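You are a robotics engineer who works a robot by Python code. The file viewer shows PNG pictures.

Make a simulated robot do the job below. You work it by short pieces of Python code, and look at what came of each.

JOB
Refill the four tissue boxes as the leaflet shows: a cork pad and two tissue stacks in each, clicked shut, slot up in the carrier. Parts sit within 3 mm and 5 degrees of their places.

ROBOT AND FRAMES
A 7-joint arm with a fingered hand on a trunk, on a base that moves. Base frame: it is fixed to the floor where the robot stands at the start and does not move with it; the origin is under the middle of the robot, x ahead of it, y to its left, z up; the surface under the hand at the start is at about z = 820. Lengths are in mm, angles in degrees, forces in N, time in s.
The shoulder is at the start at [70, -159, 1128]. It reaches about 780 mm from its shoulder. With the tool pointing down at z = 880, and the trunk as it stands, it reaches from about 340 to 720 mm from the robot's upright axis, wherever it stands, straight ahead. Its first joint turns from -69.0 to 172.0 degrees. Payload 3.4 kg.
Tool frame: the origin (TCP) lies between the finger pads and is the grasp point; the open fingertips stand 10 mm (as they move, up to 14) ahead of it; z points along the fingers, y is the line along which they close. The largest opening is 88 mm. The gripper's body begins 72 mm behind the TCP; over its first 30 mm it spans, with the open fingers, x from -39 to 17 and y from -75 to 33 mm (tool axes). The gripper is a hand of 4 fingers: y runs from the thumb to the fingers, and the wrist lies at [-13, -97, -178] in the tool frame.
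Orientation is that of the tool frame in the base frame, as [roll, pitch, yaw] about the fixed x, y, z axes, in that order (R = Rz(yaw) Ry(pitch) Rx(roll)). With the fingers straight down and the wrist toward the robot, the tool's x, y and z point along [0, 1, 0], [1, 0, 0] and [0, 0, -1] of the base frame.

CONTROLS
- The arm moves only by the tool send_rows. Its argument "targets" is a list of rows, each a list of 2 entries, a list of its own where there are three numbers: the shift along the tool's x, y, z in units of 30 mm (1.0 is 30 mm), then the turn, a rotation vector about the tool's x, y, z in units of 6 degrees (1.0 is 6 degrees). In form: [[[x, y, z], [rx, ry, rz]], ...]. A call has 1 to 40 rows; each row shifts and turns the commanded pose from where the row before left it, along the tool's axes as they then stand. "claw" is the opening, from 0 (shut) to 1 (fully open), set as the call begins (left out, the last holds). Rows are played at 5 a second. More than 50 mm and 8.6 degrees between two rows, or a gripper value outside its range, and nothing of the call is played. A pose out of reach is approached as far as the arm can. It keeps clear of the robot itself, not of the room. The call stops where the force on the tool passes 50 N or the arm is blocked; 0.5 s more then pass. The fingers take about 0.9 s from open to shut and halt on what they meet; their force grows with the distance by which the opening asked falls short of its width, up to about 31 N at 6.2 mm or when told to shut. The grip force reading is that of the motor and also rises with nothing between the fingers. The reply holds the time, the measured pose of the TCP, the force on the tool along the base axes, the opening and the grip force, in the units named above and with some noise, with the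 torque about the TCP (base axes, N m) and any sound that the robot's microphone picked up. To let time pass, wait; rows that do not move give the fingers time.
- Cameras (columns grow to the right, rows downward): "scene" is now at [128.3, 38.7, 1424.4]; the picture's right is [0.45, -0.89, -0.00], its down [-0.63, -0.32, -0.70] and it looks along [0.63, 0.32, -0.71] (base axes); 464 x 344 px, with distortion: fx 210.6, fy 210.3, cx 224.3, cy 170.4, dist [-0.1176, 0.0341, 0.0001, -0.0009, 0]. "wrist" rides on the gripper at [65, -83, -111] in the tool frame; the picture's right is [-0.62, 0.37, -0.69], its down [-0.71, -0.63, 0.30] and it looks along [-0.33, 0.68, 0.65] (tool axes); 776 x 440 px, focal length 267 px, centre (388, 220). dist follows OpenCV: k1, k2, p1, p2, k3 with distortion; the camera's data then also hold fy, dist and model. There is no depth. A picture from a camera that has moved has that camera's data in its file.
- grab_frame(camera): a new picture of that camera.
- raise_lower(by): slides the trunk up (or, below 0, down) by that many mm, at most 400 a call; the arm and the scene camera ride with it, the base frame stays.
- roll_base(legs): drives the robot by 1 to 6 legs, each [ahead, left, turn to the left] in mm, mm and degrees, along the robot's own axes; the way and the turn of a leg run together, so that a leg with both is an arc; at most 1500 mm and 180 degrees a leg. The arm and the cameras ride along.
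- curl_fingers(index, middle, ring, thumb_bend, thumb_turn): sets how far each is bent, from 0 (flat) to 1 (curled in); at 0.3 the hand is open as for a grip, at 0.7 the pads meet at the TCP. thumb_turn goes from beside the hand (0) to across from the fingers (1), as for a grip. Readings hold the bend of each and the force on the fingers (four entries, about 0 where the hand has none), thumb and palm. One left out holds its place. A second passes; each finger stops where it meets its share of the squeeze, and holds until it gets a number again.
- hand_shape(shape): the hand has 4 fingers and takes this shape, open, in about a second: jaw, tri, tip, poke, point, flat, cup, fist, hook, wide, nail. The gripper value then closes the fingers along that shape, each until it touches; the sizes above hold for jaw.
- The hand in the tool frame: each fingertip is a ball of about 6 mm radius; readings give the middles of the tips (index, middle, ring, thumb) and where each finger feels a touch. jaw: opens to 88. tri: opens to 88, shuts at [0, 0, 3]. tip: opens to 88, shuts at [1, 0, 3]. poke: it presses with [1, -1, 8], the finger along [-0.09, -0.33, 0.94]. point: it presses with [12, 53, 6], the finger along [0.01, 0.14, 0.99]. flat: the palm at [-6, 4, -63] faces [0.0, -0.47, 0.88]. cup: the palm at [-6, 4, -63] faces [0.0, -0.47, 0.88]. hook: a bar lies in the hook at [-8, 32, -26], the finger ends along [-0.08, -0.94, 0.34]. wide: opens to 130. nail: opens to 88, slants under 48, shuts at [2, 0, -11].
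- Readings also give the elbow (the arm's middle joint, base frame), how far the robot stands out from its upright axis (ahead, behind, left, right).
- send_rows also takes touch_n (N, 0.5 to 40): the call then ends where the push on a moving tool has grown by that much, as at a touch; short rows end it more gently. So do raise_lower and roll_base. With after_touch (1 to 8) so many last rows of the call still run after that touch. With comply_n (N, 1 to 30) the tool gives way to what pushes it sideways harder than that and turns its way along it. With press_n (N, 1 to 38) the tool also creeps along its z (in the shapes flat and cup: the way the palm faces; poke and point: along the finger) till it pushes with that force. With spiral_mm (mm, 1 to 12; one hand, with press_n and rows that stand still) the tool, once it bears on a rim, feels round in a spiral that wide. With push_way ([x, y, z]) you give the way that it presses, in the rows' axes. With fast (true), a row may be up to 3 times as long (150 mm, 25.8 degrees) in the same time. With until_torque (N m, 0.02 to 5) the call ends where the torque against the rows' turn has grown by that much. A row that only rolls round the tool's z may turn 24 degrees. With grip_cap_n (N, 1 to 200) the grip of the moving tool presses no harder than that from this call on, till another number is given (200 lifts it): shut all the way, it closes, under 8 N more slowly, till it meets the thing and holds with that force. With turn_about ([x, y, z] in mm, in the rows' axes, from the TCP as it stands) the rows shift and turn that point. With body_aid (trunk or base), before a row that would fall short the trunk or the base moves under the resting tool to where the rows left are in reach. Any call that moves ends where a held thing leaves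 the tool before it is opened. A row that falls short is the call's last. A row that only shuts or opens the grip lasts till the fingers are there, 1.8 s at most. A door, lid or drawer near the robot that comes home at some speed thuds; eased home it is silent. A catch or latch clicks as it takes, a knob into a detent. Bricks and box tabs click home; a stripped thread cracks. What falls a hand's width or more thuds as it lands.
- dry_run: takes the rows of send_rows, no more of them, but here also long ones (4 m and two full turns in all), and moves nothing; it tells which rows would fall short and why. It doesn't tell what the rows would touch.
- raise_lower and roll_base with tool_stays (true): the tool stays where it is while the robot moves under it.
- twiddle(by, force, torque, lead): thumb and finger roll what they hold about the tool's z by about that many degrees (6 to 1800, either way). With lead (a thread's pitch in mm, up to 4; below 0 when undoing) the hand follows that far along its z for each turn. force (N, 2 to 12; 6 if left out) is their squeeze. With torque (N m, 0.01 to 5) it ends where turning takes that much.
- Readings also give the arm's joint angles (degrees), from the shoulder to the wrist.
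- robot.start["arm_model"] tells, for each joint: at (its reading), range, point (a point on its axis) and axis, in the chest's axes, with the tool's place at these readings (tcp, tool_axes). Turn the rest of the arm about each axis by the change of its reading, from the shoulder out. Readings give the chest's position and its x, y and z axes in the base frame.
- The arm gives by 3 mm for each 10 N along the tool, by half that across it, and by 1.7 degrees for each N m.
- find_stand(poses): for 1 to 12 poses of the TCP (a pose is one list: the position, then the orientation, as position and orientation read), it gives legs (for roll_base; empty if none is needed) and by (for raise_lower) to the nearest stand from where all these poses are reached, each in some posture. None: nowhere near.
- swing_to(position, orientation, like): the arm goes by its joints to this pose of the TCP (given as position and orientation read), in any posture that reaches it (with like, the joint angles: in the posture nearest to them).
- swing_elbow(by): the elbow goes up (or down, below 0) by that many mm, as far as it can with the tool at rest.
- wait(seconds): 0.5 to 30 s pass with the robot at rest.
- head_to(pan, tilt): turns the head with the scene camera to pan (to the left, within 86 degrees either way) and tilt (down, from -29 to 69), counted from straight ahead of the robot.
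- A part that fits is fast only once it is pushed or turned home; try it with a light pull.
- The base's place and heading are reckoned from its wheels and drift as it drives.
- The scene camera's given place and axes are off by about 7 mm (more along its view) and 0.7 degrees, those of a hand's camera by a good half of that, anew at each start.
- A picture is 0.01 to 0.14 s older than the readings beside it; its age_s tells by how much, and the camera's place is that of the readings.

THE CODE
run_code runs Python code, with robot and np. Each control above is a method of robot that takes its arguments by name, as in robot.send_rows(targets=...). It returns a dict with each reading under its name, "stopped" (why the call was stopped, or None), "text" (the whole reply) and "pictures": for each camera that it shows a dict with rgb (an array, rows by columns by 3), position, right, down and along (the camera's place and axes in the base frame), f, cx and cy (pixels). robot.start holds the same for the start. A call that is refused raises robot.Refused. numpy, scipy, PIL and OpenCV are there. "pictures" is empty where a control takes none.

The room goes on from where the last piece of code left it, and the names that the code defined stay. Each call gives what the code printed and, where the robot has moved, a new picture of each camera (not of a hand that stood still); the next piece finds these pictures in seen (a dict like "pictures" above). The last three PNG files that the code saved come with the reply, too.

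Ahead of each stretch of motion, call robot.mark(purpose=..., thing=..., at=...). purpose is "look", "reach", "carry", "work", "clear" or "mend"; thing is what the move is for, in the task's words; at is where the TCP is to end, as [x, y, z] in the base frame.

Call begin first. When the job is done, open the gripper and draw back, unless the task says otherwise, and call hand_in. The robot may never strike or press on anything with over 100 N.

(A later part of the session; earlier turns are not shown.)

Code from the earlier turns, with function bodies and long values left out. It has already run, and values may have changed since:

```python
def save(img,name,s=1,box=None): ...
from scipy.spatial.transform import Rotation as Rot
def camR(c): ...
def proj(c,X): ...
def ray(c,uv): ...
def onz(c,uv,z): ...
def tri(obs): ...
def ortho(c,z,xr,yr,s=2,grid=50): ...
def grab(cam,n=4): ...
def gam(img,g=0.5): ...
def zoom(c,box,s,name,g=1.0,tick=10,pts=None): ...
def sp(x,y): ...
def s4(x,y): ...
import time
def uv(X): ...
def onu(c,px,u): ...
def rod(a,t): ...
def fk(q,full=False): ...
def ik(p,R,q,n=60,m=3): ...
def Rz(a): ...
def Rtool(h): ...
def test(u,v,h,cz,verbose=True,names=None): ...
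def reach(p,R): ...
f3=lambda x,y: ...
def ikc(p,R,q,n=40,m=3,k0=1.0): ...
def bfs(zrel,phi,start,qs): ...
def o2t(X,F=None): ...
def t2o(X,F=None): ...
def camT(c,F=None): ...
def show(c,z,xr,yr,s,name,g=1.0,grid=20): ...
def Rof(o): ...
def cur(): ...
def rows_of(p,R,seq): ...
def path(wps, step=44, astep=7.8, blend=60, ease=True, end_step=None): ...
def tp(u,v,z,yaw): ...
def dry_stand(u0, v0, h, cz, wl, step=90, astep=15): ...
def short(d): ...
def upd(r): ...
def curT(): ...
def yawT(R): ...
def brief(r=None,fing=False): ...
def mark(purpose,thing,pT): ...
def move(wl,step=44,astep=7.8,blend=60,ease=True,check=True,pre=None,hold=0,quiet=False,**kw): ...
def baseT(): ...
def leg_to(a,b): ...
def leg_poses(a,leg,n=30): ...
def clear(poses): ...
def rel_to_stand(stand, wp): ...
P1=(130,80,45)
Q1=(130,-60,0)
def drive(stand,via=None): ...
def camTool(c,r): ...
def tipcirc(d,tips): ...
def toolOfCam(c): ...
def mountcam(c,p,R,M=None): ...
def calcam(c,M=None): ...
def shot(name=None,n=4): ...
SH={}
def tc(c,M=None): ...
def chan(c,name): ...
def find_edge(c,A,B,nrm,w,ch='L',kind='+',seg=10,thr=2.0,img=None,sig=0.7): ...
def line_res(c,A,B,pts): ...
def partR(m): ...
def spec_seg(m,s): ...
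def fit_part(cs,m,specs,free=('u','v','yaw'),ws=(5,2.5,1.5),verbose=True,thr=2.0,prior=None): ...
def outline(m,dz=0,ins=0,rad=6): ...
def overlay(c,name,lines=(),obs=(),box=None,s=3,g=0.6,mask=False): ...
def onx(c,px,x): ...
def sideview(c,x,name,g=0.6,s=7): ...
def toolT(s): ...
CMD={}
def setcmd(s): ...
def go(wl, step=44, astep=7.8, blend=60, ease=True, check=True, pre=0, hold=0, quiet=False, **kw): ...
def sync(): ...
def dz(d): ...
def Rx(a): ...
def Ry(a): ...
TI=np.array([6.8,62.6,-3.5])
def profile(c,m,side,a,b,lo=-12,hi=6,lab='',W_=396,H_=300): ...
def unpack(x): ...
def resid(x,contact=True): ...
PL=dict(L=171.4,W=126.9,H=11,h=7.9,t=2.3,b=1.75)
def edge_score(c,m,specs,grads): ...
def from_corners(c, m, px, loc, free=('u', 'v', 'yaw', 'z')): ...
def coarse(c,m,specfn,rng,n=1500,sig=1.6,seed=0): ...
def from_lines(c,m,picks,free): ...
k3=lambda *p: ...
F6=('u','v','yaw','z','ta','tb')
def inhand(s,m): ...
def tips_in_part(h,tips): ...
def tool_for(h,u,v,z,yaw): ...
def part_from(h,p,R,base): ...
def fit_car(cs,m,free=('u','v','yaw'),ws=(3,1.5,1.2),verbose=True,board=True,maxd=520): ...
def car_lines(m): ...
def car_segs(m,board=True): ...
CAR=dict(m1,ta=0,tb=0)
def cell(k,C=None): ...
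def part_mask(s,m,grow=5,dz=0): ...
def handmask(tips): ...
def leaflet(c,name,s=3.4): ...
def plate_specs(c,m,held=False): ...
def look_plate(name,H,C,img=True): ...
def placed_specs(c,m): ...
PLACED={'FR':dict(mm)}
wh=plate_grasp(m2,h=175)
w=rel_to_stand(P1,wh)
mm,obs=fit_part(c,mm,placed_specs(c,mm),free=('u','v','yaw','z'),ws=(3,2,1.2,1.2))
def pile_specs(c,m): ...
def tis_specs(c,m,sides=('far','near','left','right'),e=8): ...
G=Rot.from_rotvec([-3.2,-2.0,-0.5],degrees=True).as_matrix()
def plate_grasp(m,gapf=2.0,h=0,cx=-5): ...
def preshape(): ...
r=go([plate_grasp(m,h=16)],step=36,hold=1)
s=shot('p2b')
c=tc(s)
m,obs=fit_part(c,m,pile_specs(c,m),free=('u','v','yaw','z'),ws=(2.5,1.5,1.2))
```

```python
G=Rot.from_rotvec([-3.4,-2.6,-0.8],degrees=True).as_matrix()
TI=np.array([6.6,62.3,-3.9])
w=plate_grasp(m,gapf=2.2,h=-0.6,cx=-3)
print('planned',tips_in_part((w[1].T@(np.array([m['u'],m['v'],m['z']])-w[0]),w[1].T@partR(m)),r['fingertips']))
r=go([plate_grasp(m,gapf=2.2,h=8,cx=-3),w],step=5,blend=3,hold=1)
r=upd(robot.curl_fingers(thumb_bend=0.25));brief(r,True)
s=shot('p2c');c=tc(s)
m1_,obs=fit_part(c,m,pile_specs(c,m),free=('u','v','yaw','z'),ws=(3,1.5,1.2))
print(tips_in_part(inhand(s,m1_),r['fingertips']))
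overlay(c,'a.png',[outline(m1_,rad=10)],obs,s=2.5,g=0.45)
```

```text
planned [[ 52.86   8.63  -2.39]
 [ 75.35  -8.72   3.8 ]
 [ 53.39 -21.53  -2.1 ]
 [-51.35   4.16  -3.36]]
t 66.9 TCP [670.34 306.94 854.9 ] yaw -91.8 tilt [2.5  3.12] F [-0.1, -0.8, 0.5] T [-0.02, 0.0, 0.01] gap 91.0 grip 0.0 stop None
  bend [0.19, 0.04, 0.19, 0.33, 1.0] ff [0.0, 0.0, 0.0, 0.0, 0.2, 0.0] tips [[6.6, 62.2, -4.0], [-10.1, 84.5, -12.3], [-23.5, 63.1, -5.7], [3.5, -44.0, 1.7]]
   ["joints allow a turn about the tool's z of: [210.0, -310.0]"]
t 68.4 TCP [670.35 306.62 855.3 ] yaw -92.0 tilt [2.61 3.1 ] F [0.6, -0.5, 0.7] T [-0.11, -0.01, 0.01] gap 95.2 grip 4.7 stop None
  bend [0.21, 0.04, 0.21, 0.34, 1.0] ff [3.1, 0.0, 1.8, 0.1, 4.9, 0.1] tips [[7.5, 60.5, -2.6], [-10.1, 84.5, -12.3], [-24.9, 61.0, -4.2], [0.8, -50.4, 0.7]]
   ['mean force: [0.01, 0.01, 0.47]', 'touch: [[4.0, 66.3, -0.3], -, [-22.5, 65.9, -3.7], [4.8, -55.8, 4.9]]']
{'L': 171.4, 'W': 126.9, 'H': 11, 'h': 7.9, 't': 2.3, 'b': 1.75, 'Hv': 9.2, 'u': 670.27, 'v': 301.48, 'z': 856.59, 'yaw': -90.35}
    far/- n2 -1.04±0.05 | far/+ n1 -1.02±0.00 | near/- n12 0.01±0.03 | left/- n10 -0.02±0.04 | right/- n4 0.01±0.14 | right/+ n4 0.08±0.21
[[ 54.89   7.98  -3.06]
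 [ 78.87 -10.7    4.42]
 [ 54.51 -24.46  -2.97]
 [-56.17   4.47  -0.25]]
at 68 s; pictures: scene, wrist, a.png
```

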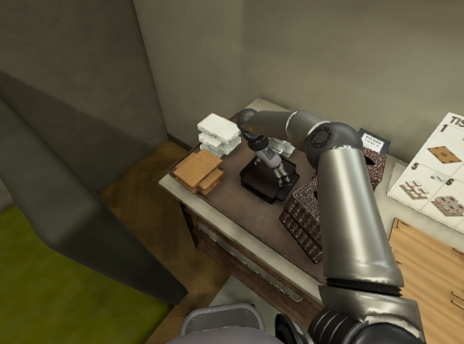

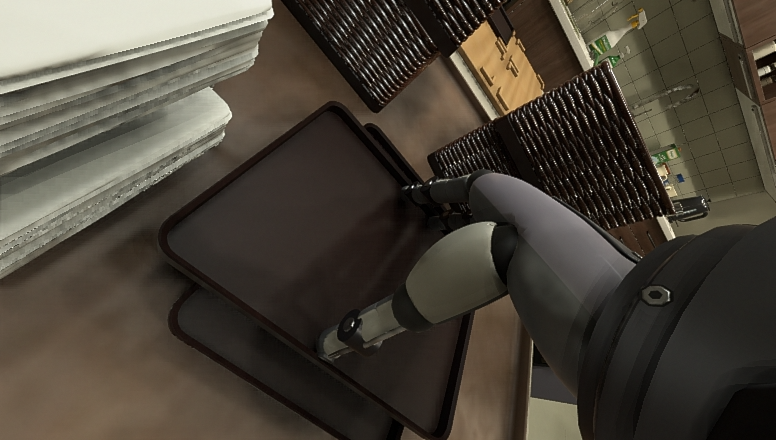

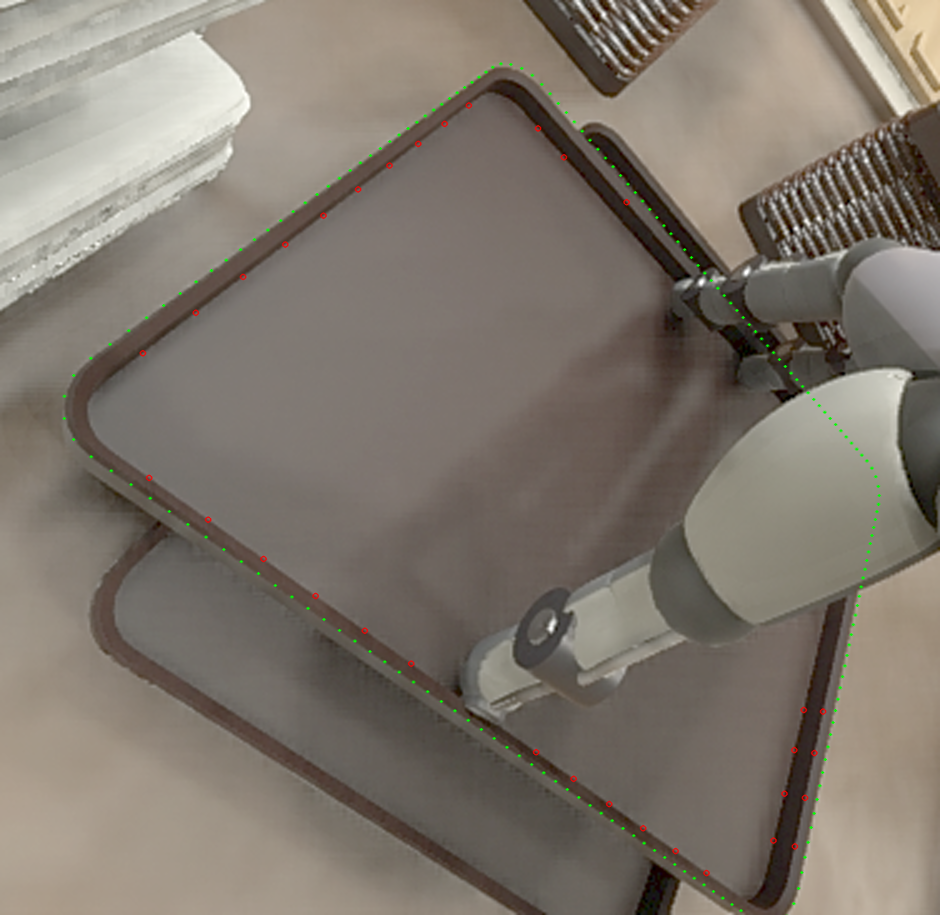

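```python
m1_,obs=fit_part(c,dict(m1_,ta=0,tb=0.5),pile_specs(c,m),free=F6,ws=(3,2,1.2,1.2))
H=inhand(s,m1_);print(tips_in_part(H,r['fingertips']))
mark('carry','box base plate',CMD['p']+[0,0,22])
r=go([dz(22)],step=7,hold=1)
s=shot('p2d');setcmd(s);c=tc(s);m_=part_from(H,*toolT(s),PL)
m_,obs=fit_part(c,m_,pile_specs(c,m_),free=F6,ws=(3,2,1.2,1.2))
H=inhand(s,m_);print(H[0],tips_in_part(H,r['fingertips']))
overlay(c,'a.png',[outline(m_,rad=10)],obs,s=2.5,g=0.45)
```

```text
{'L': 171.4, 'W': 126.9, 'H': 11, 'h': 7.9, 't': 2.3, 'b': 1.75, 'Hv': 9.2, 'u': 670.26, 'v': 301.55, 'z': 856.39, 'yaw': -90.33, 'ta': 0.08, 'tb': 0.61}
    far/- n5 0.01±0.04 | far/+ n5 -0.02±0.02 | near/- n12 -0.00±0.04 | left/- n10 -0.05±0.08 | right/- n4 -0.03±0.05 | right/+ n4 0.04±0.03
[[ 54.99   7.97  -2.29]
 [ 78.87 -10.72   5.48]
 [ 54.6  -24.47  -2.16]
 [-56.09   4.5   -0.66]]
t 69.9 TCP [671.59 307.73 876.1 ] yaw -91.9 tilt [2.61 3.11] F [-1.0, -0.2, -0.4] T [0.02, 0.01, -0.01] gap 95.2 grip 9.2 stop None
  bend [0.23, 0.04, 0.19, 0.15, 1.0] ff [5.0, 0.1, 3.8, 0.0, 9.2, 0.0] tips [[6.7, 56.7, -1.0], [-10.1, 84.5, -12.3], [-26.2, 63.5, -6.0], [-14.1, -50.8, -2.5]]
   ['touch: [[8.9, 62.5, 1.6], -, [-22.0, 68.4, -5.0], [-13.0, -57.0, 1.9]]', "joints allow a turn about the tool's z of: [210.0, -310.0]"]
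{'L': 171.4, 'W': 126.9, 'H': 11, 'h': 7.9, 't': 2.3, 'b': 1.75, 'Hv': 9.2, 'u': 668.83, 'v': 303.45, 'z': 878.81, 'yaw': -89.68, 'ta': -0.18, 'tb': 0.38}
    far/- n1 0.00±0.00 | near/- n3 0.00±1.30
[-2.03  5.03 -2.59] [[ 51.85   6.8   -3.74]
 [ 79.45 -11.58   5.38]
 [ 57.54 -26.54  -0.61]
 [-56.21  -9.9    2.12]]
at 70 s; pictures: scene, wrist, a.png
```

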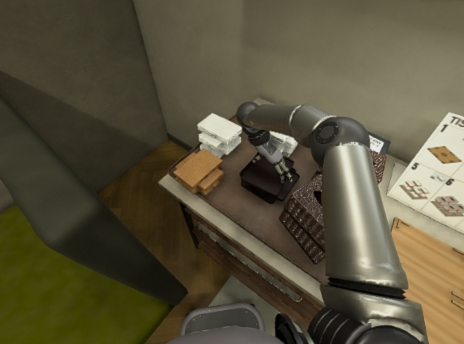

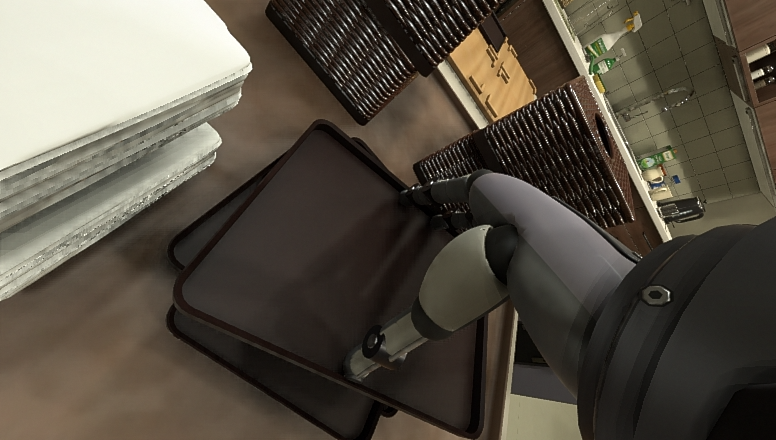

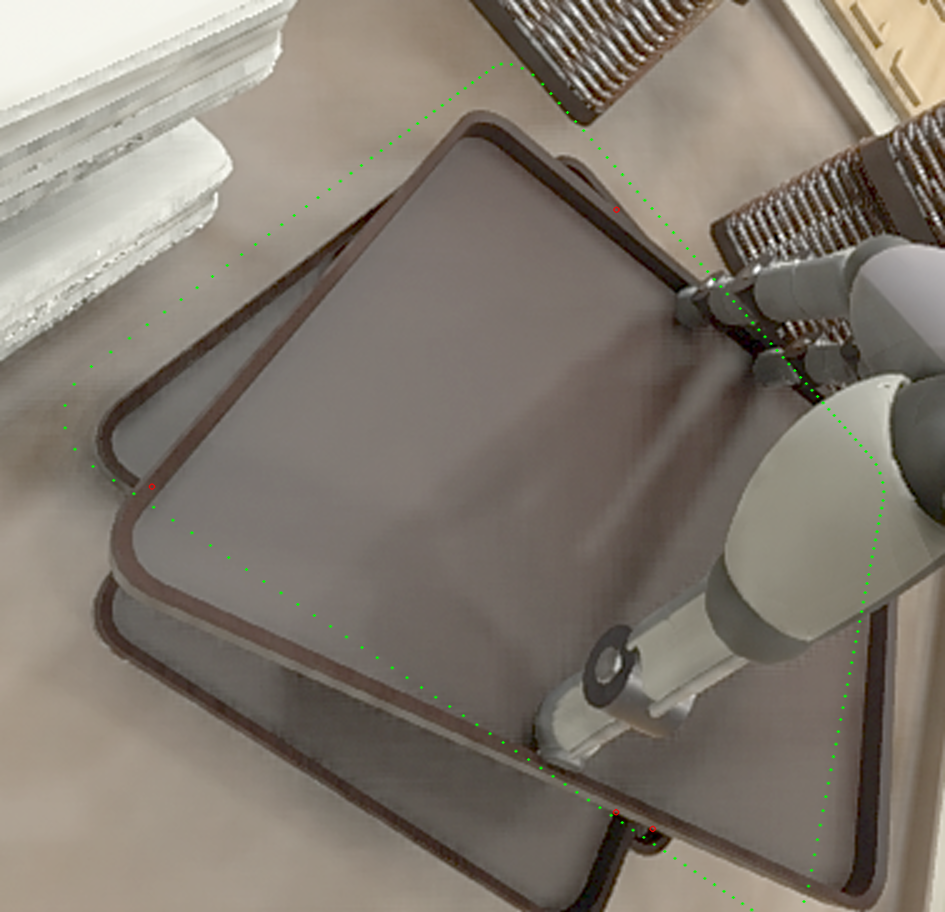

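```python
def kabsch(A,B):
    a=A.mean(0);b=B.mean(0);U,_,Vt=np.linalg.svd((B-b).T@(A-a));D=np.diag([1,1,np.linalg.det(U@Vt)]);R=U@D@Vt;return b-R@a,R
def fit_quality(c,m,obs):
    return sum((abs(line_res(c,*spec_seg(m,s)[:2],p))<0.5).sum() for _,s,p in obs)
def multi_fit(c,m,specfn,free=F6,sd=dict(u=2.5,v=2.5,yaw=2,z=1.5,ta=2.5,tb=1),n=14,ws=(5,3,1.5,1.2),seed=0):
    rg=np.random.default_rng(seed);best=None
    for i in range(n):
        m0=dict(m,**{k:m.get(k,0)+(rg.normal()*sd[k] if i else 0) for k in free if k in sd})
        try: mm,obs=fit_part(c,m0,specfn(c,m0),free=free,ws=ws,verbose=False,prior=dict(ta=5,tb=5,z=10))
        except Exception as e: continue
        q=fit_quality(c,mm,obs)
        if best is None or q>best[0]: best=(q,mm)
    mm,obs=fit_part(c,best[1],specfn(c,best[1]),free=free,ws=(1.2,),verbose=True);print('   inliers',fit_quality(c,mm,obs))
    return mm,obs
Aref=np.array([[55,8,-2.2],[54.6,-24.5,-2.1],[-55.8,4.5,-1.0]])
def held_plate(s,Aref,n=14):
    tips=np.array(s['r']['fingertips'])[[0,2,3]];c=tc(s)
    m0=part_from(kabsch(Aref,tips),*toolT(s),PL)
    m,obs=multi_fit(c,m0,lambda c,m:plate_specs(c,m,False),n=n)
    H=inhand(s,m);print(H[0],tips_in_part(H,tips).tolist().__repr__()[:0],tips_in_part(H,tips).ravel())
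    overlay(c,'a.png',[outline(m,rad=10)],obs,s=2.5,g=0.45)
    return H,m
t0=time.time();H,m_=held_plate(s,Aref);print(time.time()-t0)
```

```text
{'L': 171.4, 'W': 126.9, 'H': 11, 'h': 7.9, 't': 2.3, 'b': 1.75, 'Hv': 9.2, 'u': 660.39, 'v': 303.71, 'z': 879.87, 'yaw': -82.96, 'ta': -4.4, 'tb': 2.91}
    far/- n5 0.02±0.02 | far/+ n5 -0.01±0.03 | near/- n12 -0.02±0.05 | left/- n10 0.00±0.03 | right/- n4 -0.06±0.04 | right/+ n5 0.04±0.03
   inliers 41
[-10.42   4.99  -4.01]  [ 53.73   9.29  -1.73  55.4  -24.63  -1.04 -55.69   5.08  -0.98]
11.06399130821228
at 70 s; pictures: a.png
```

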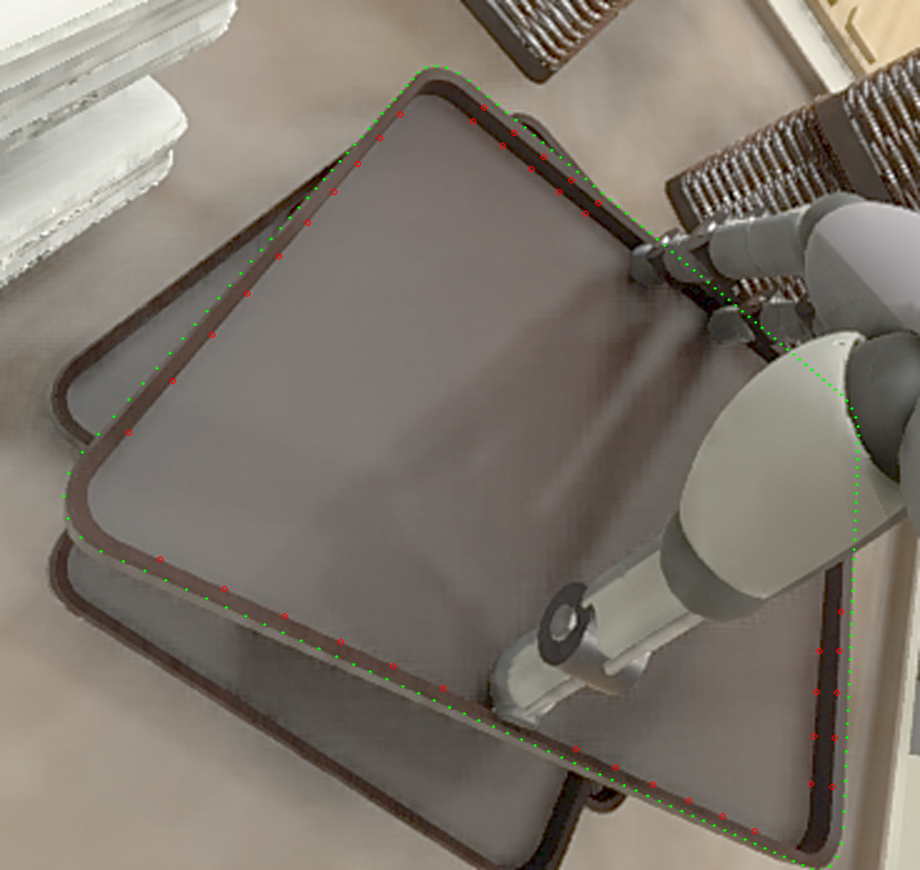

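```python
Aref=tips_in_part(H,np.array(r['fingertips'])[[0,2,3]])
wq=tool_for(H,665,-250,1012,0);w=rel_to_stand(Q1,wq);print(w[0],yawT(w[1]))
mark('carry','box base plate',wq[0])
mid=tool_for(H,655,310,965,-80);mid2=tool_for(H,650,320,1012,-40)
r=go([mid,mid2,w],step=32,astep=7.5,blend=40)
assert r['finger forces'][4]>2.5
r=drive(Q1);brief(r,True)
s=shot('q2a');setcmd(s);H,m_=held_plate(s,Aref,n=5);c=tc(s)
show(c,836,(450,800),(-450,-90),3,'b.png')
```

```text
[ 632.1   330.15 1009.43] 36.240184352932886
t 74.7 TCP [ 630.43  327.63 1009.  ] yaw 35.9 tilt [-5.07  5.32] F [-0.2, -0.1, -0.5] T [0.02, -0.02, -0.02] gap 95.3 grip 8.9 stop None
  bend [0.24, 0.04, 0.19, 0.14, 1.0] ff [5.1, 0.0, 3.8, 0.0, 9.2, 0.0] tips [[6.7, 56.7, -1.0], [-10.1, 84.5, -12.3], [-26.2, 63.5, -6.0], [-14.1, -50.8, -2.5]]
   ['touch: [[8.9, 62.4, 1.6], -, [-21.2, 67.6, -5.5], [-12.9, -58.0, 1.2]]', "joints allow a turn about the tool's z of: [340.0, -30.0]"]
base [130.07 -58.85   0.4 ] stop None
t 77.5 TCP [ 660.44 -236.1  1008.3 ] yaw -8.2 tilt [0.44 7.19] F [0.6, 0.2, -1.3] T [-0.02, -0.02, 0.0] gap 95.2 grip 8.6 stop None
   ['touch: [[9.0, 62.9, 2.3], -, [-21.9, 68.0, -5.1], [-11.6, -57.4, 2.5]]']
t 77.5 TCP [ 660.44 -236.1  1008.3 ] yaw -8.2 tilt [0.44 7.19] F [0.6, 0.2, -1.3] T [-0.02, -0.02, 0.0] gap 95.2 grip 8.6 stop None
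  bend [0.23, 0.04, 0.19, 0.14, 1.0] ff [5.1, 0.1, 3.5, 0.0, 8.8, 0.0] tips [[6.7, 56.7, -1.0], [-10.1, 84.5, -12.3], [-26.2, 63.5, -6.0], [-14.1, -50.8, -2.5]]
   ['touch: [[9.0, 62.9, 2.3], -, [-21.9, 68.0, -5.1], [-11.6, -57.4, 2.5]]']
{'L': 171.4, 'W': 126.9, 'H': 11, 'h': 7.9, 't': 2.3, 'b': 1.75, 'Hv': 9.2, 'u': 664.15, 'v': -245.33, 'z': 1011.93, 'yaw': 1.02, 'ta': -0.0, 'tb': -0.24}
    far/- n5 0.05±0.01 | far/+ n5 -0.08±0.03 | near/- n11 0.02±0.10 | left/- n10 -0.02±0.19 | right/- n4 -0.03±0.03 | right/+ n5 0.03±0.04
   inliers 40
[-10.37   5.06  -4.04]  [ 53.69   9.04  -1.71  55.22 -24.88  -1.01 -55.75   5.26  -1.08]
at 77 s; pictures: scene, wrist, a.png, b.png
```

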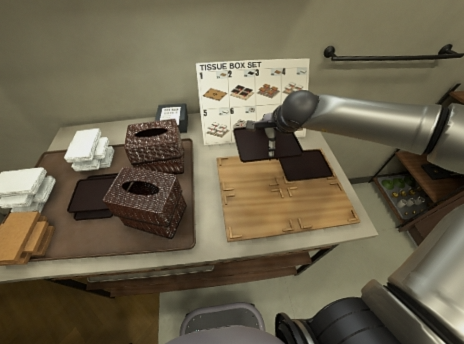

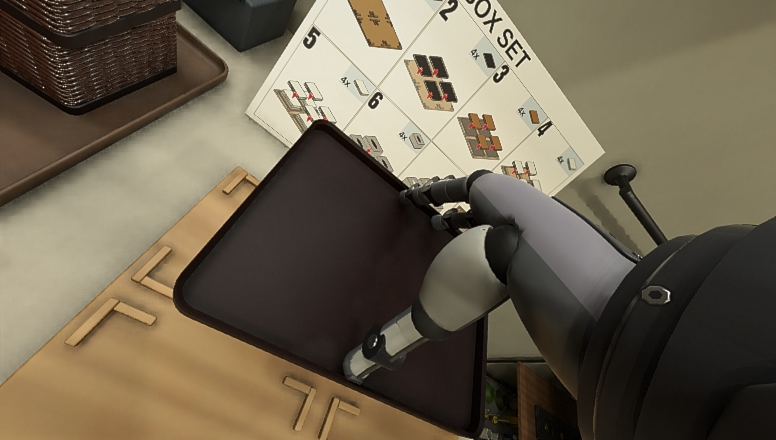

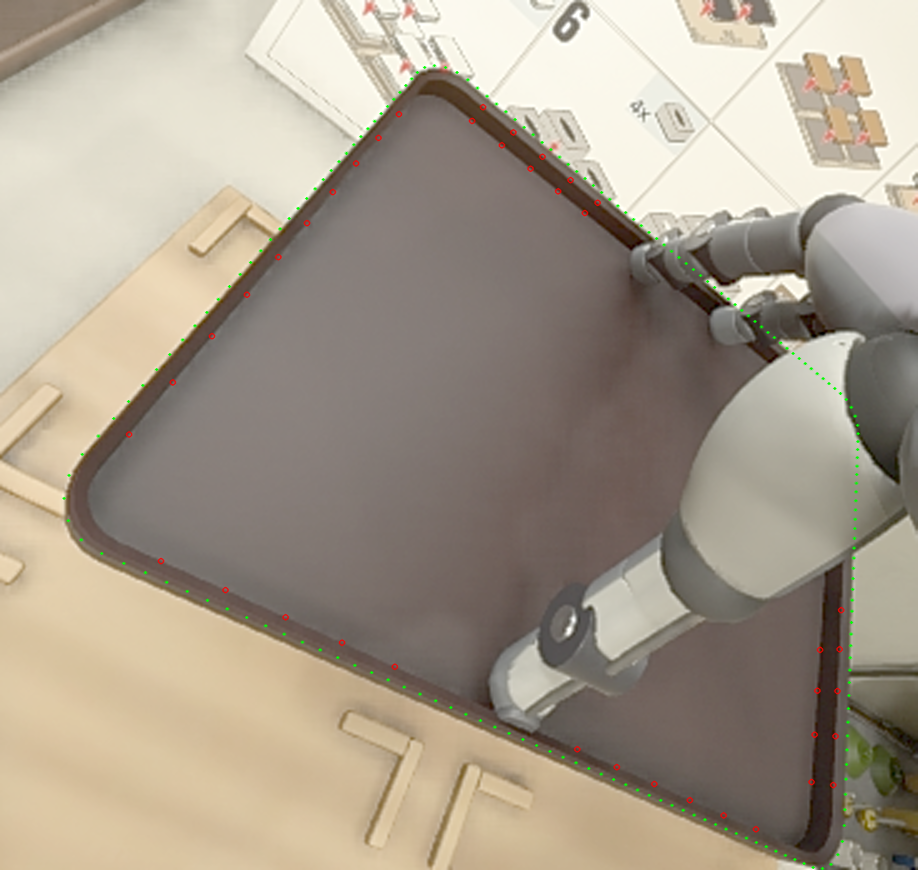

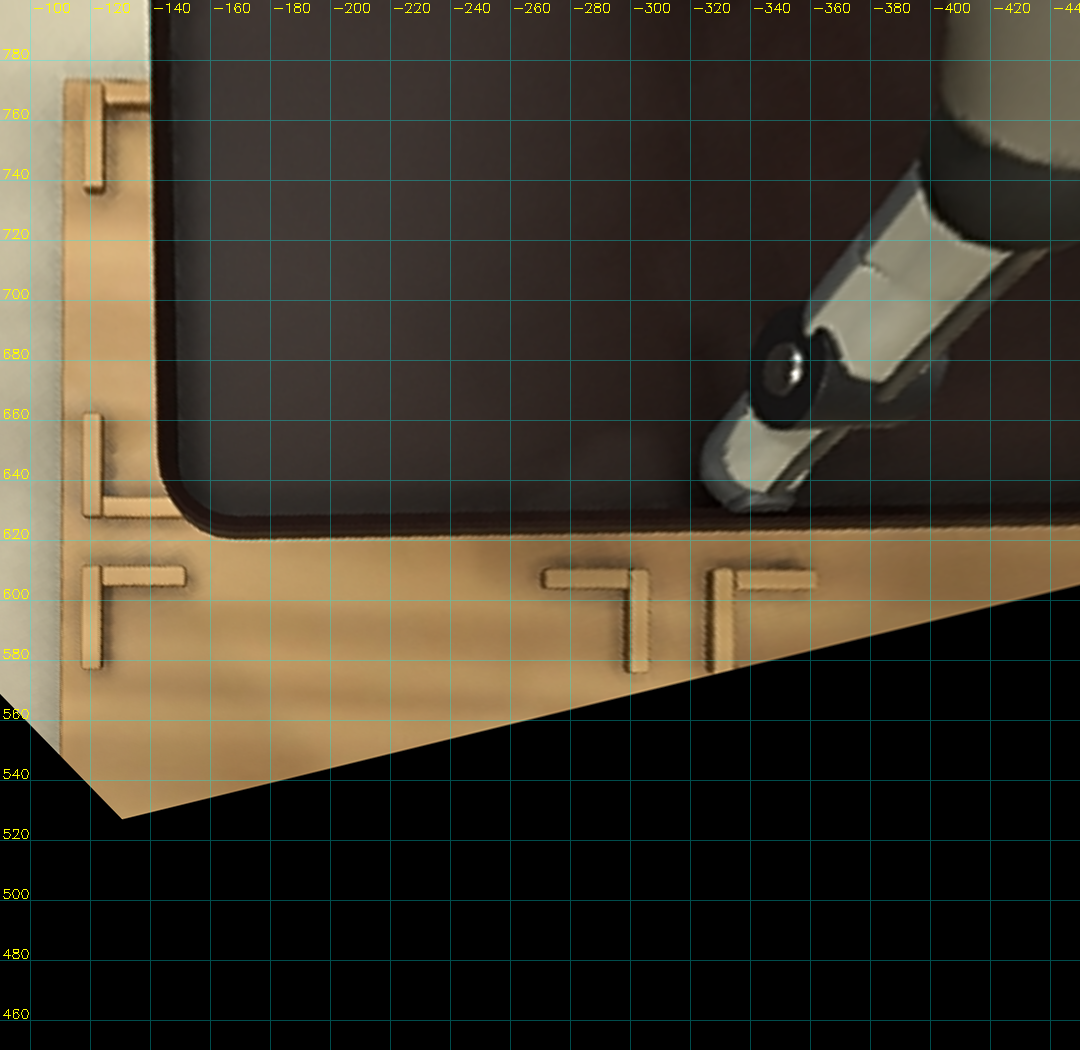

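```python
CAR.update(iu=131.6,iv=176.2,bw=6.1,z=836.3)
cc=dict(c,mask=c['mask']|part_mask(s,m_,3))
C1,obs=fit_car(cc,dict(CAR,u=618.7,v=-316.5,yaw=-0.3),free=('u','v','yaw','z'))
u,v,y=cell('FL',C1)
w=tool_for(H,u,v,856,y);mark('carry','box base plate',w[0]-[0,0,14])
r=go([tool_for(H,u-3,v-3,900,y),w],step=30,blend=40,hold=1)
H,C2,mm=look_plate('q2b',H,dict(C1,z=836.3))
print('cell',cell('FL',C2))
```

```text
{'u': 618.66, 'v': -316.95, 'yaw': -0.32, 'z': 836.01} n 40 mad 0.13
    {'ev': (1, 1.46), 'ui': (7, -0.19), 'uo': (7, -0.18), 'vi': (10, -0.31), 'vo': (15, -0.07)}
t 79.4 TCP [ 696.08 -204.    854.  ] yaw -9.3 tilt [0.07 7.17] F [0.2, 0.0, -0.3] T [0.0, -0.04, 0.02] gap 95.2 grip 9.2 stop None
  bend [0.24, 0.04, 0.19, 0.14, 1.0] ff [5.0, 0.0, 3.6, 0.0, 8.8, 0.0] tips [[6.7, 56.7, -1.0], [-10.1, 84.5, -12.3], [-26.2, 63.5, -6.0], [-14.1, -50.8, -2.5]]
   ['touch: [[9.0, 62.1, 3.0], -, [-23.4, 67.8, -5.6], [-11.3, -58.8, 2.0]]', "joints allow a turn about the tool's z of: [130.0, -130.0]"]
{'L': 171.4, 'W': 126.9, 'H': 11, 'h': 7.9, 't': 2.3, 'b': 1.75, 'Hv': 9.2, 'u': 699.44, 'v': -213.01, 'z': 856.35, 'yaw': -0.15, 'ta': 0.19, 'tb': 0.21}
    far/- n5 0.06±0.02 | far/+ n5 -0.15±0.03 | far/+ n5 0.06±0.02 | near/- n7 0.03±0.07 | near/+ n12 -0.01±1.13 | left/- n10 -0.52±0.44 | left/+ n10 0.20±0.17 | right/- n4 -0.14±0.07 | right/+ n5 -0.07±0.06 | right/+ n5 0.25±0.06
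{'u': 620.45, 'v': -317.83, 'yaw': 0.37, 'z': 836.41} n 13 mad 0.13
    {'ev': (3, 0.49), 'ui': (2, 0.16), 'uo': (4, 0.32), 'vo': (4, -0.14)}
cell (np.float64(700.0901674220898), np.float64(-212.04675298447657), 0.36832849509390786)
at 79 s; pictures: scene, wrist, a.png
```

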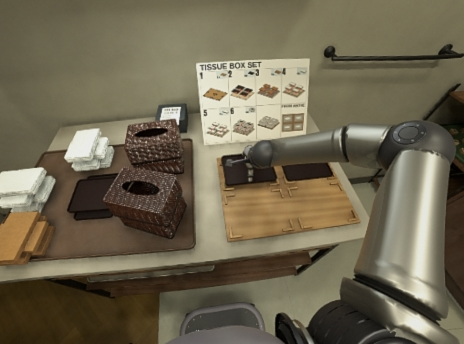

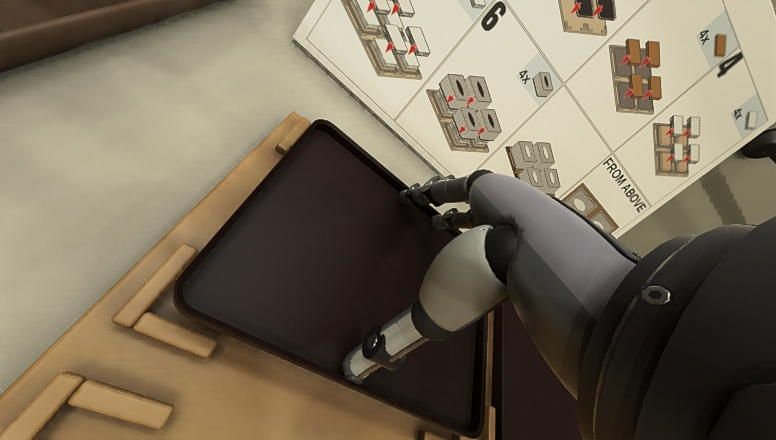

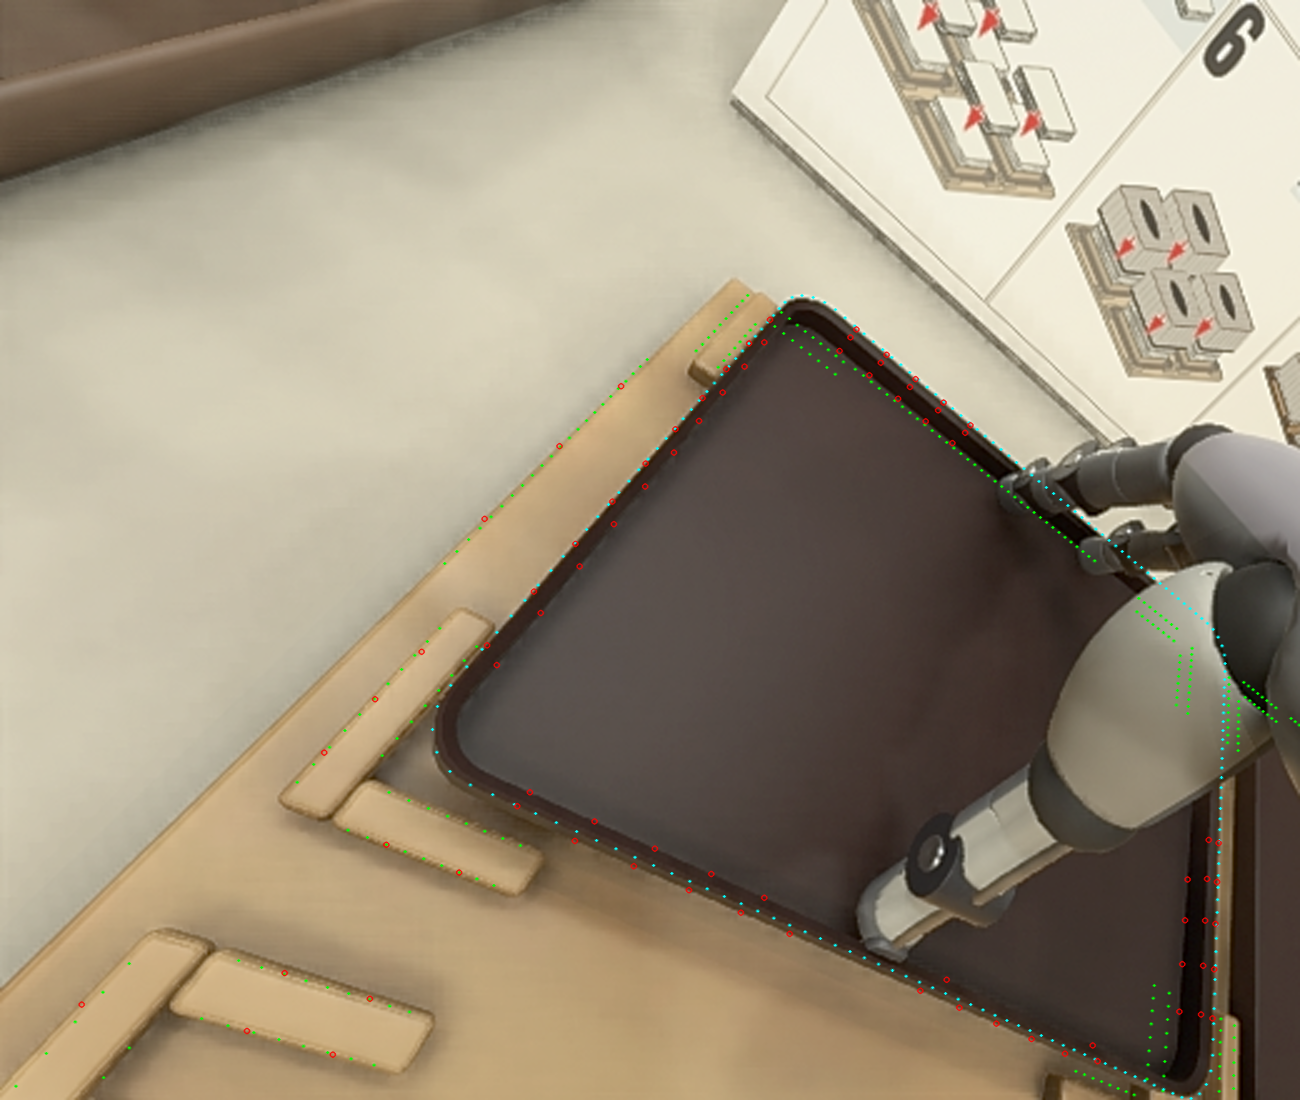

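```python
def look_plate(name,H,C,img=True):
    s=shot(name) if isinstance(name,str) else name
    setcmd(s);c=tc(s);m=part_from(H,*toolT(s),PL)
    mm,obs=fit_part(c,m,plate_specs(c,m,False),free=F6,ws=(2,1.2,1.2))
    cc=dict(c,mask=c['mask']|part_mask(s,mm,2))
    C2,obs2=fit_car(cc,C,free=('u','v'),ws=(2.0,1.2,1.0),board=False)
    if img: overlay(cc,'a.png',car_lines(C2)+[outline(mm,rad=10)],obs2+[(cc,a,b) for _,a,b in obs],box=(0,0,520,440),s=2.5,g=0.7)
    return inhand(s,mm),C2,mm
H,C2,mm=look_plate(SH['q2b'],H,dict(C1,z=836.3))
u,v,y=cell('FL',C2);print(u,v,y)
assert abs(u-mm['u'])<2.5 and abs(v-mm['v'])<2.5
r=go([tool_for(H,u,v,850,y),tool_for(H,u,v,841.6,y)],step=4,blend=2,hold=2)
s=shot('q2c');c=tc(s);m=part_from(H,*toolT(s),PL)
mm,obs=fit_part(c,m,plate_specs(c,m,False),free=F6,ws=(3,2,1.2,1.2))
show(c,836.5,(600,780),(-320,-100),5,'b.png',0.6,10)
```

```text
{'L': 171.4, 'W': 126.9, 'H': 11, 'h': 7.9, 't': 2.3, 'b': 1.75, 'Hv': 9.2, 'u': 699.83, 'v': -212.68, 'z': 856.19, 'yaw': 0.21, 'ta': -0.01, 'tb': 0.0}
    far/- n5 0.07±0.14 | far/+ n5 -0.12±0.12 | near/- n10 0.12±1.23 | left/- n10 -0.03±0.13 | right/- n4 -0.04±0.08 | right/+ n5 0.04±0.08
{'u': 618.3, 'v': -317.7} n 14 mad 0.27
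    {'ui': (3, 0.38), 'uo': (4, 0.26), 'vo': (7, -0.1)}
699.2095022264401 -212.88283078091808 -0.32260110635491646
t 81.0 TCP [ 696.7  -202.52  839.7 ] yaw -9.8 tilt [0.45 7.21] F [1.2, -0.7, 4.1] T [-0.04, 0.01, 0.0] gap 95.2 grip 9.6 stop None
  bend [0.24, 0.04, 0.19, 0.14, 1.0] ff [5.3, 0.0, 4.0, 0.1, 9.8, 0.0] tips [[6.7, 56.7, -1.0], [-10.1, 84.5, -12.3], [-26.2, 63.5, -6.0], [-15.4, -50.8, -2.0]]
   ['mean force: [-0.2, -0.4, 1.86]', 'touch: [[9.3, 62.9, 2.5], -, [-22.8, 69.4, -4.7], [-13.1, -57.1, 2.0]]', "joints allow a turn about the tool's z of: [130.0, -130.0]"]
{'L': 171.4, 'W': 126.9, 'H': 11, 'h': 7.9, 't': 2.3, 'b': 1.75, 'Hv': 9.2, 'u': 700.16, 'v': -212.05, 'z': 841.49, 'yaw': -0.08, 'ta': -0.02, 'tb': 0.08}
    far/- n5 0.07±0.11 | far/+ n5 -0.15±0.13 | near/- n9 0.16±1.13 | left/- n10 0.00±0.13 | right/- n4 -0.02±0.11 | right/+ n4 0.06±0.08
at 81 s; pictures: scene, wrist, a.png, b.png
```

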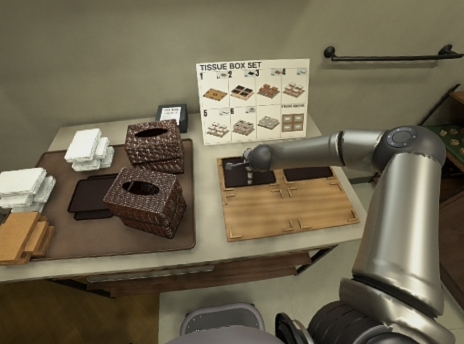

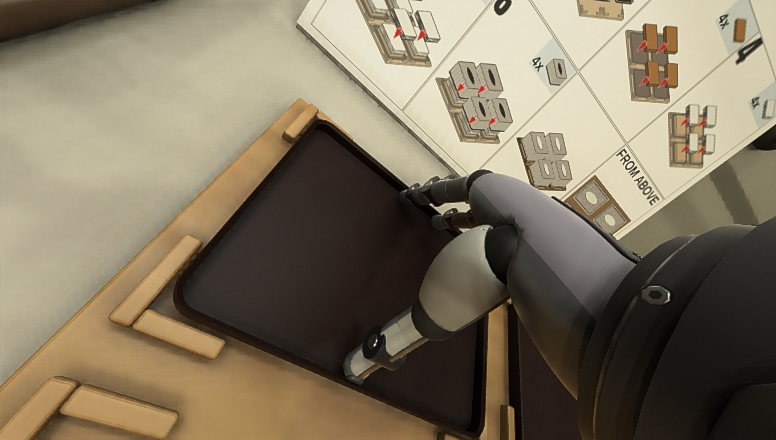

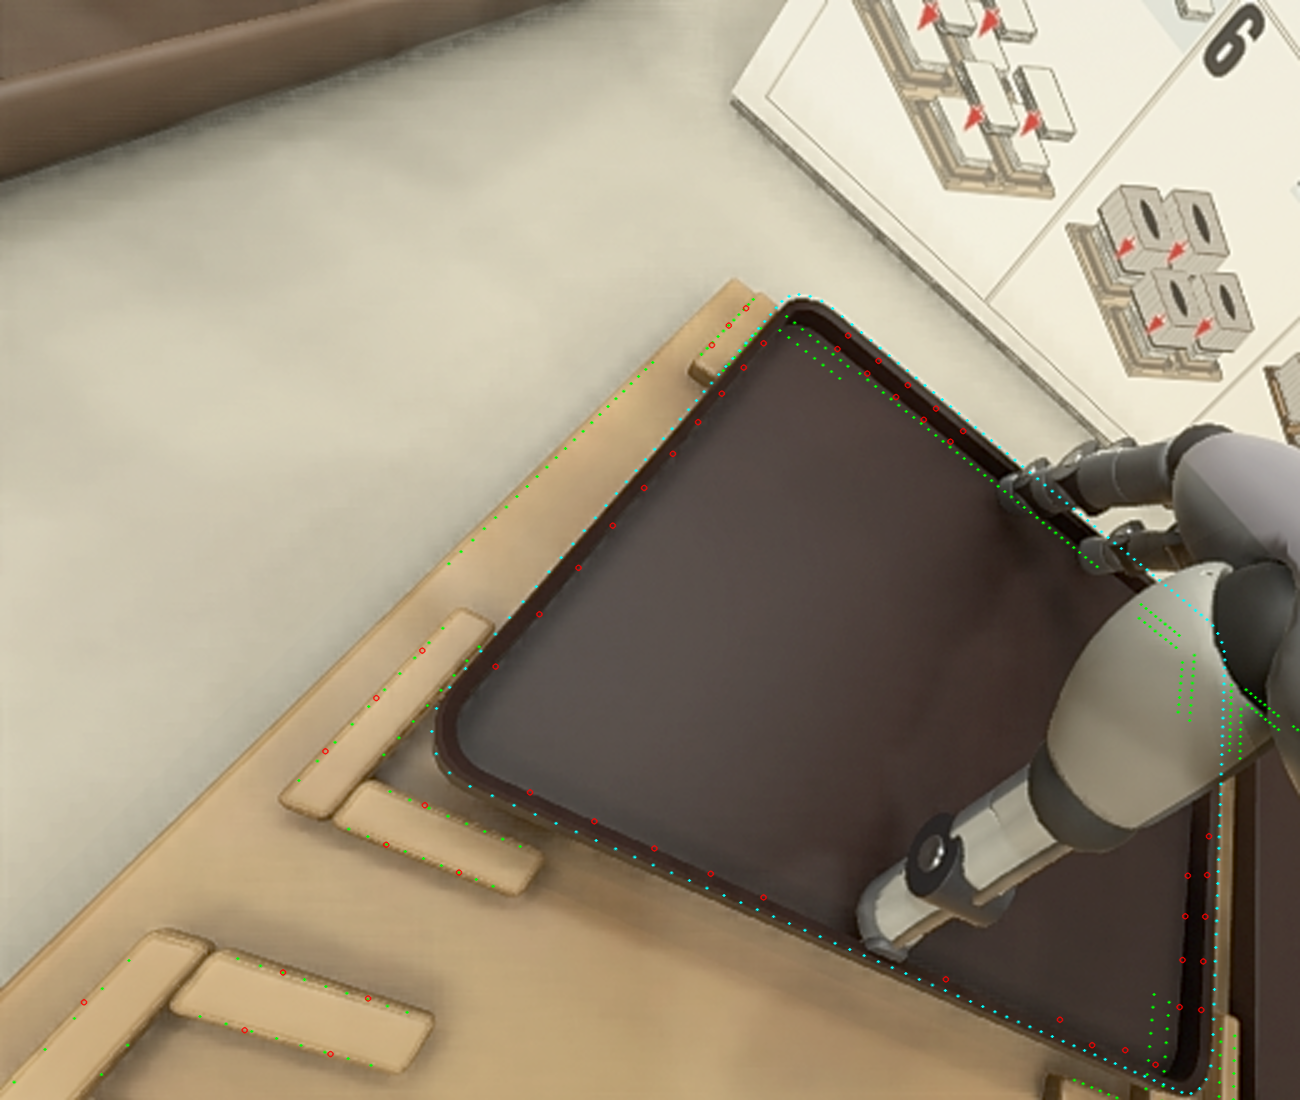

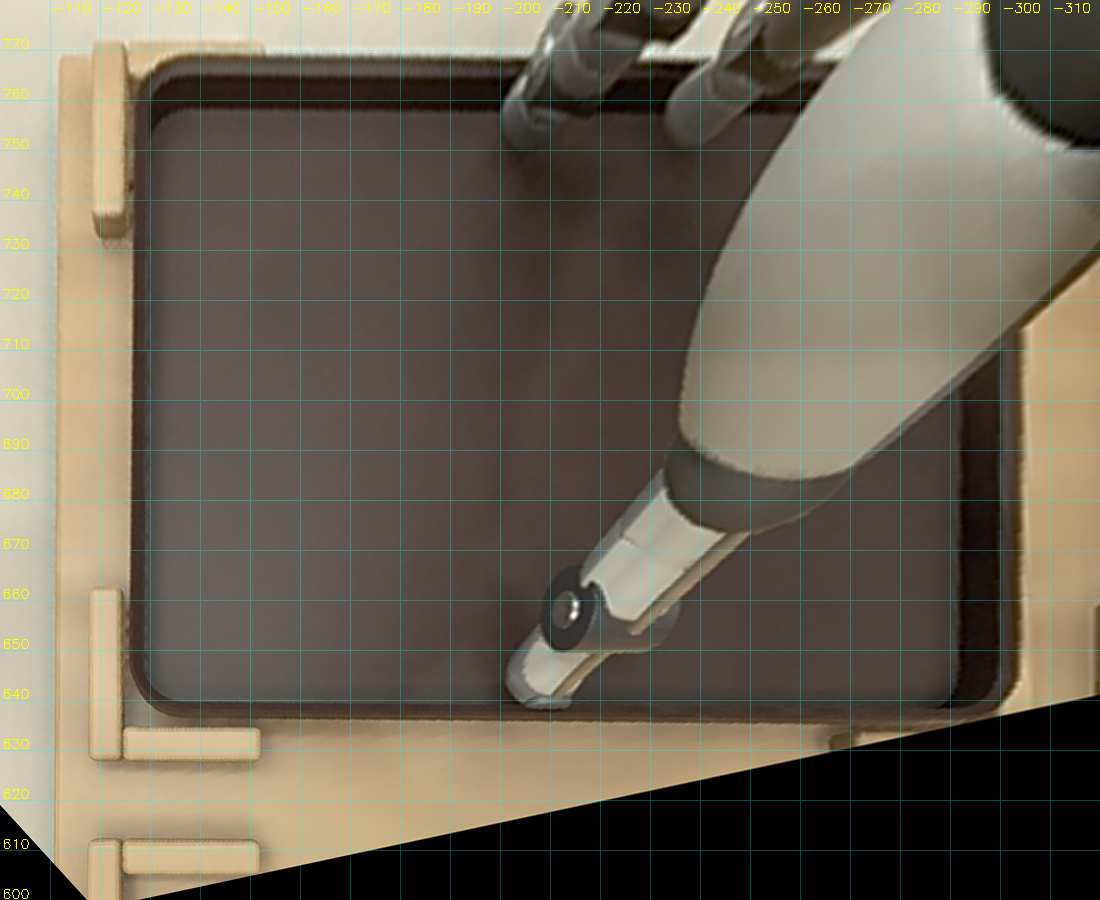

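```python
mark('clear','box base plate',CMD['p']+[0,0,30])
def release_plate():
    for i in range(3):
        r=upd(robot.curl_fingers(thumb_bend=0.45));print(r['finger forces'],r['fingertips'],r['wrist_force'])
        if r['fingertips'][3][1]>-43: break
    return r
r=release_plate()
s=shot('q2d');c=tc(s)
mm,obs=fit_part(c,mm,plate_specs(c,mm,False),free=F6,ws=(3,2,1.2,1.2))
```

```text
[4.1, 0.0, 0.4, 0.0, 0.5, 0.1] [[3.9, 59.6, -3.0], [-10.1, 84.5, -12.3], [-24.4, 63.8, -5.7], [-29.5, -43.8, -5.2]] [-3.9, -0.1, 1.4]
[4.8, 0.1, 0.2, 0.0, 0.9, 0.0] [[5.8, 61.0, -3.5], [-10.1, 84.5, -12.3], [-25.1, 63.0, -5.0], [-15.7, -19.1, -4.5]] [-0.1, 0.7, 4.1]
{'L': 171.4, 'W': 126.9, 'H': 11, 'h': 7.9, 't': 2.3, 'b': 1.75, 'Hv': 9.2, 'u': 701.43, 'v': -214.26, 'z': 841.97, 'yaw': -0.47, 'ta': 0.04, 'tb': 0.03}
    far/- n6 0.08±0.03 | far/+ n5 -0.12±0.02 | near/- n11 -0.01±0.15 | left/- n10 -0.21±0.39 | right/- n4 -0.03±0.04 | right/+ n5 0.05±0.08
at 84 s; pictures: scene, wrist
```

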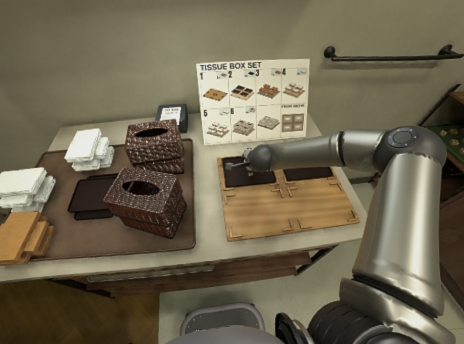

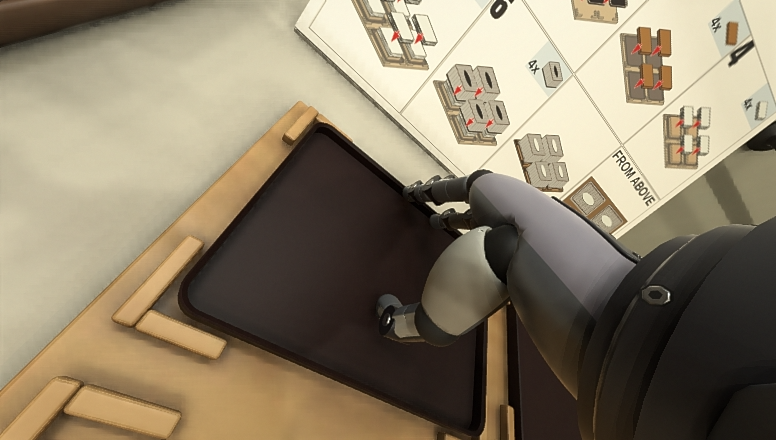

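```python
r=go([(CMD['p']+[-5,0,4],CMD['R']),(CMD['p']+[-8,0,45],CMD['R'])],step=14,blend=3)
s=shot('q2e');c=tc(s);setcmd(s)
mm,obs=fit_part(c,mm,plate_specs(c,mm,False),free=F6,ws=(3,2,1.2,1.2))
cc=dict(c,mask=c['mask']|part_mask(s,mm,2))
C3,obs2=fit_car(cc,C2,free=('u','v'),ws=(2,1.2),board=False);print(cell('FL',C3))
assert abs(mm['z']-841.8)<1.2 and abs(mm['ta'])<0.8 and abs(mm['tb'])<0.8
m=dict(PL,u=668,v=297.5,z=845.3,yaw=-1.5)
wh=plate_grasp(m,h=170);w=rel_to_stand(P1,wh)
mark('reach','box base plate',wh[0])
r=go([(CMD['p']+[-10,-15,80],Rz(-8)@CMD['R']),w],claw=0.66)
r=drive(P1)
s=shot('p3a');setcmd(s);c=tc(s)
m,obs=fit_part(c,m,pile_specs(c,m),free=('u','v','yaw','z'),ws=(5,2.5,1.5,1.2))
overlay(c,'a.png',[outline(m,rad=10)],obs,s=3,g=0.45)
```

```text
t 84.9 TCP [ 694.36 -203.11  841.5 ] yaw -10.0 tilt [0.39 7.32] F [0.5, 0.5, -0.3] T [0.02, 0.01, 0.02] gap 61.7 grip 0.2 stop stopped in row 3: the held thing left the tool; the commanded pose is now the measured one
  bend [0.25, 0.04, 0.19, 0.5, 1.0] ff [0.1, 0.0, 0.0, 0.0, 0.0, 0.0] tips [[5.4, 55.3, 0.2], [-10.1, 84.5, -12.3], [-25.1, 63.0, -5.0], [-15.9, -18.0, -5.3]]
   ["joints allow a turn about the tool's z of: [130.0, -130.0]", 'stopped in row 3: the held thing left the tool; the commanded pose is now the measured one']
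{'L': 171.4, 'W': 126.9, 'H': 11, 'h': 7.9, 't': 2.3, 'b': 1.75, 'Hv': 9.2, 'u': 698.17, 'v': -214.96, 'z': 845.25, 'yaw': -0.36, 'ta': 1.47, 'tb': -0.18}
    far/+ n5 0.03±0.34 | near/- n12 0.02±0.07 | left/- n10 -0.04±0.21 | right/- n4 0.04±0.03 | right/+ n4 -0.02±0.08
{'u': 619.8, 'v': -318.68} n 13 mad 0.23
    {'ui': (2, 0.47), 'uo': (4, 0.14), 'vo': (7, -0.09)}
(np.float64(700.7101357421005), np.float64(-213.8670834673689), -0.32260110635491646)
Traceback (most recent call last):
  File "code62", line 7, in <module>
    assert abs(mm['z']-841.8)<1.2 and abs(mm['ta'])<0.8 and abs(mm['tb'])<0.8
           ^^^^^^^^^^^^^^^^^^^^^^^^^^^^^^^^^^^^^^^^^^^^^^^^^^^^^^^^^^^^^^^^^^
AssertionError
at 85 s; pictures: scene, wrist
```

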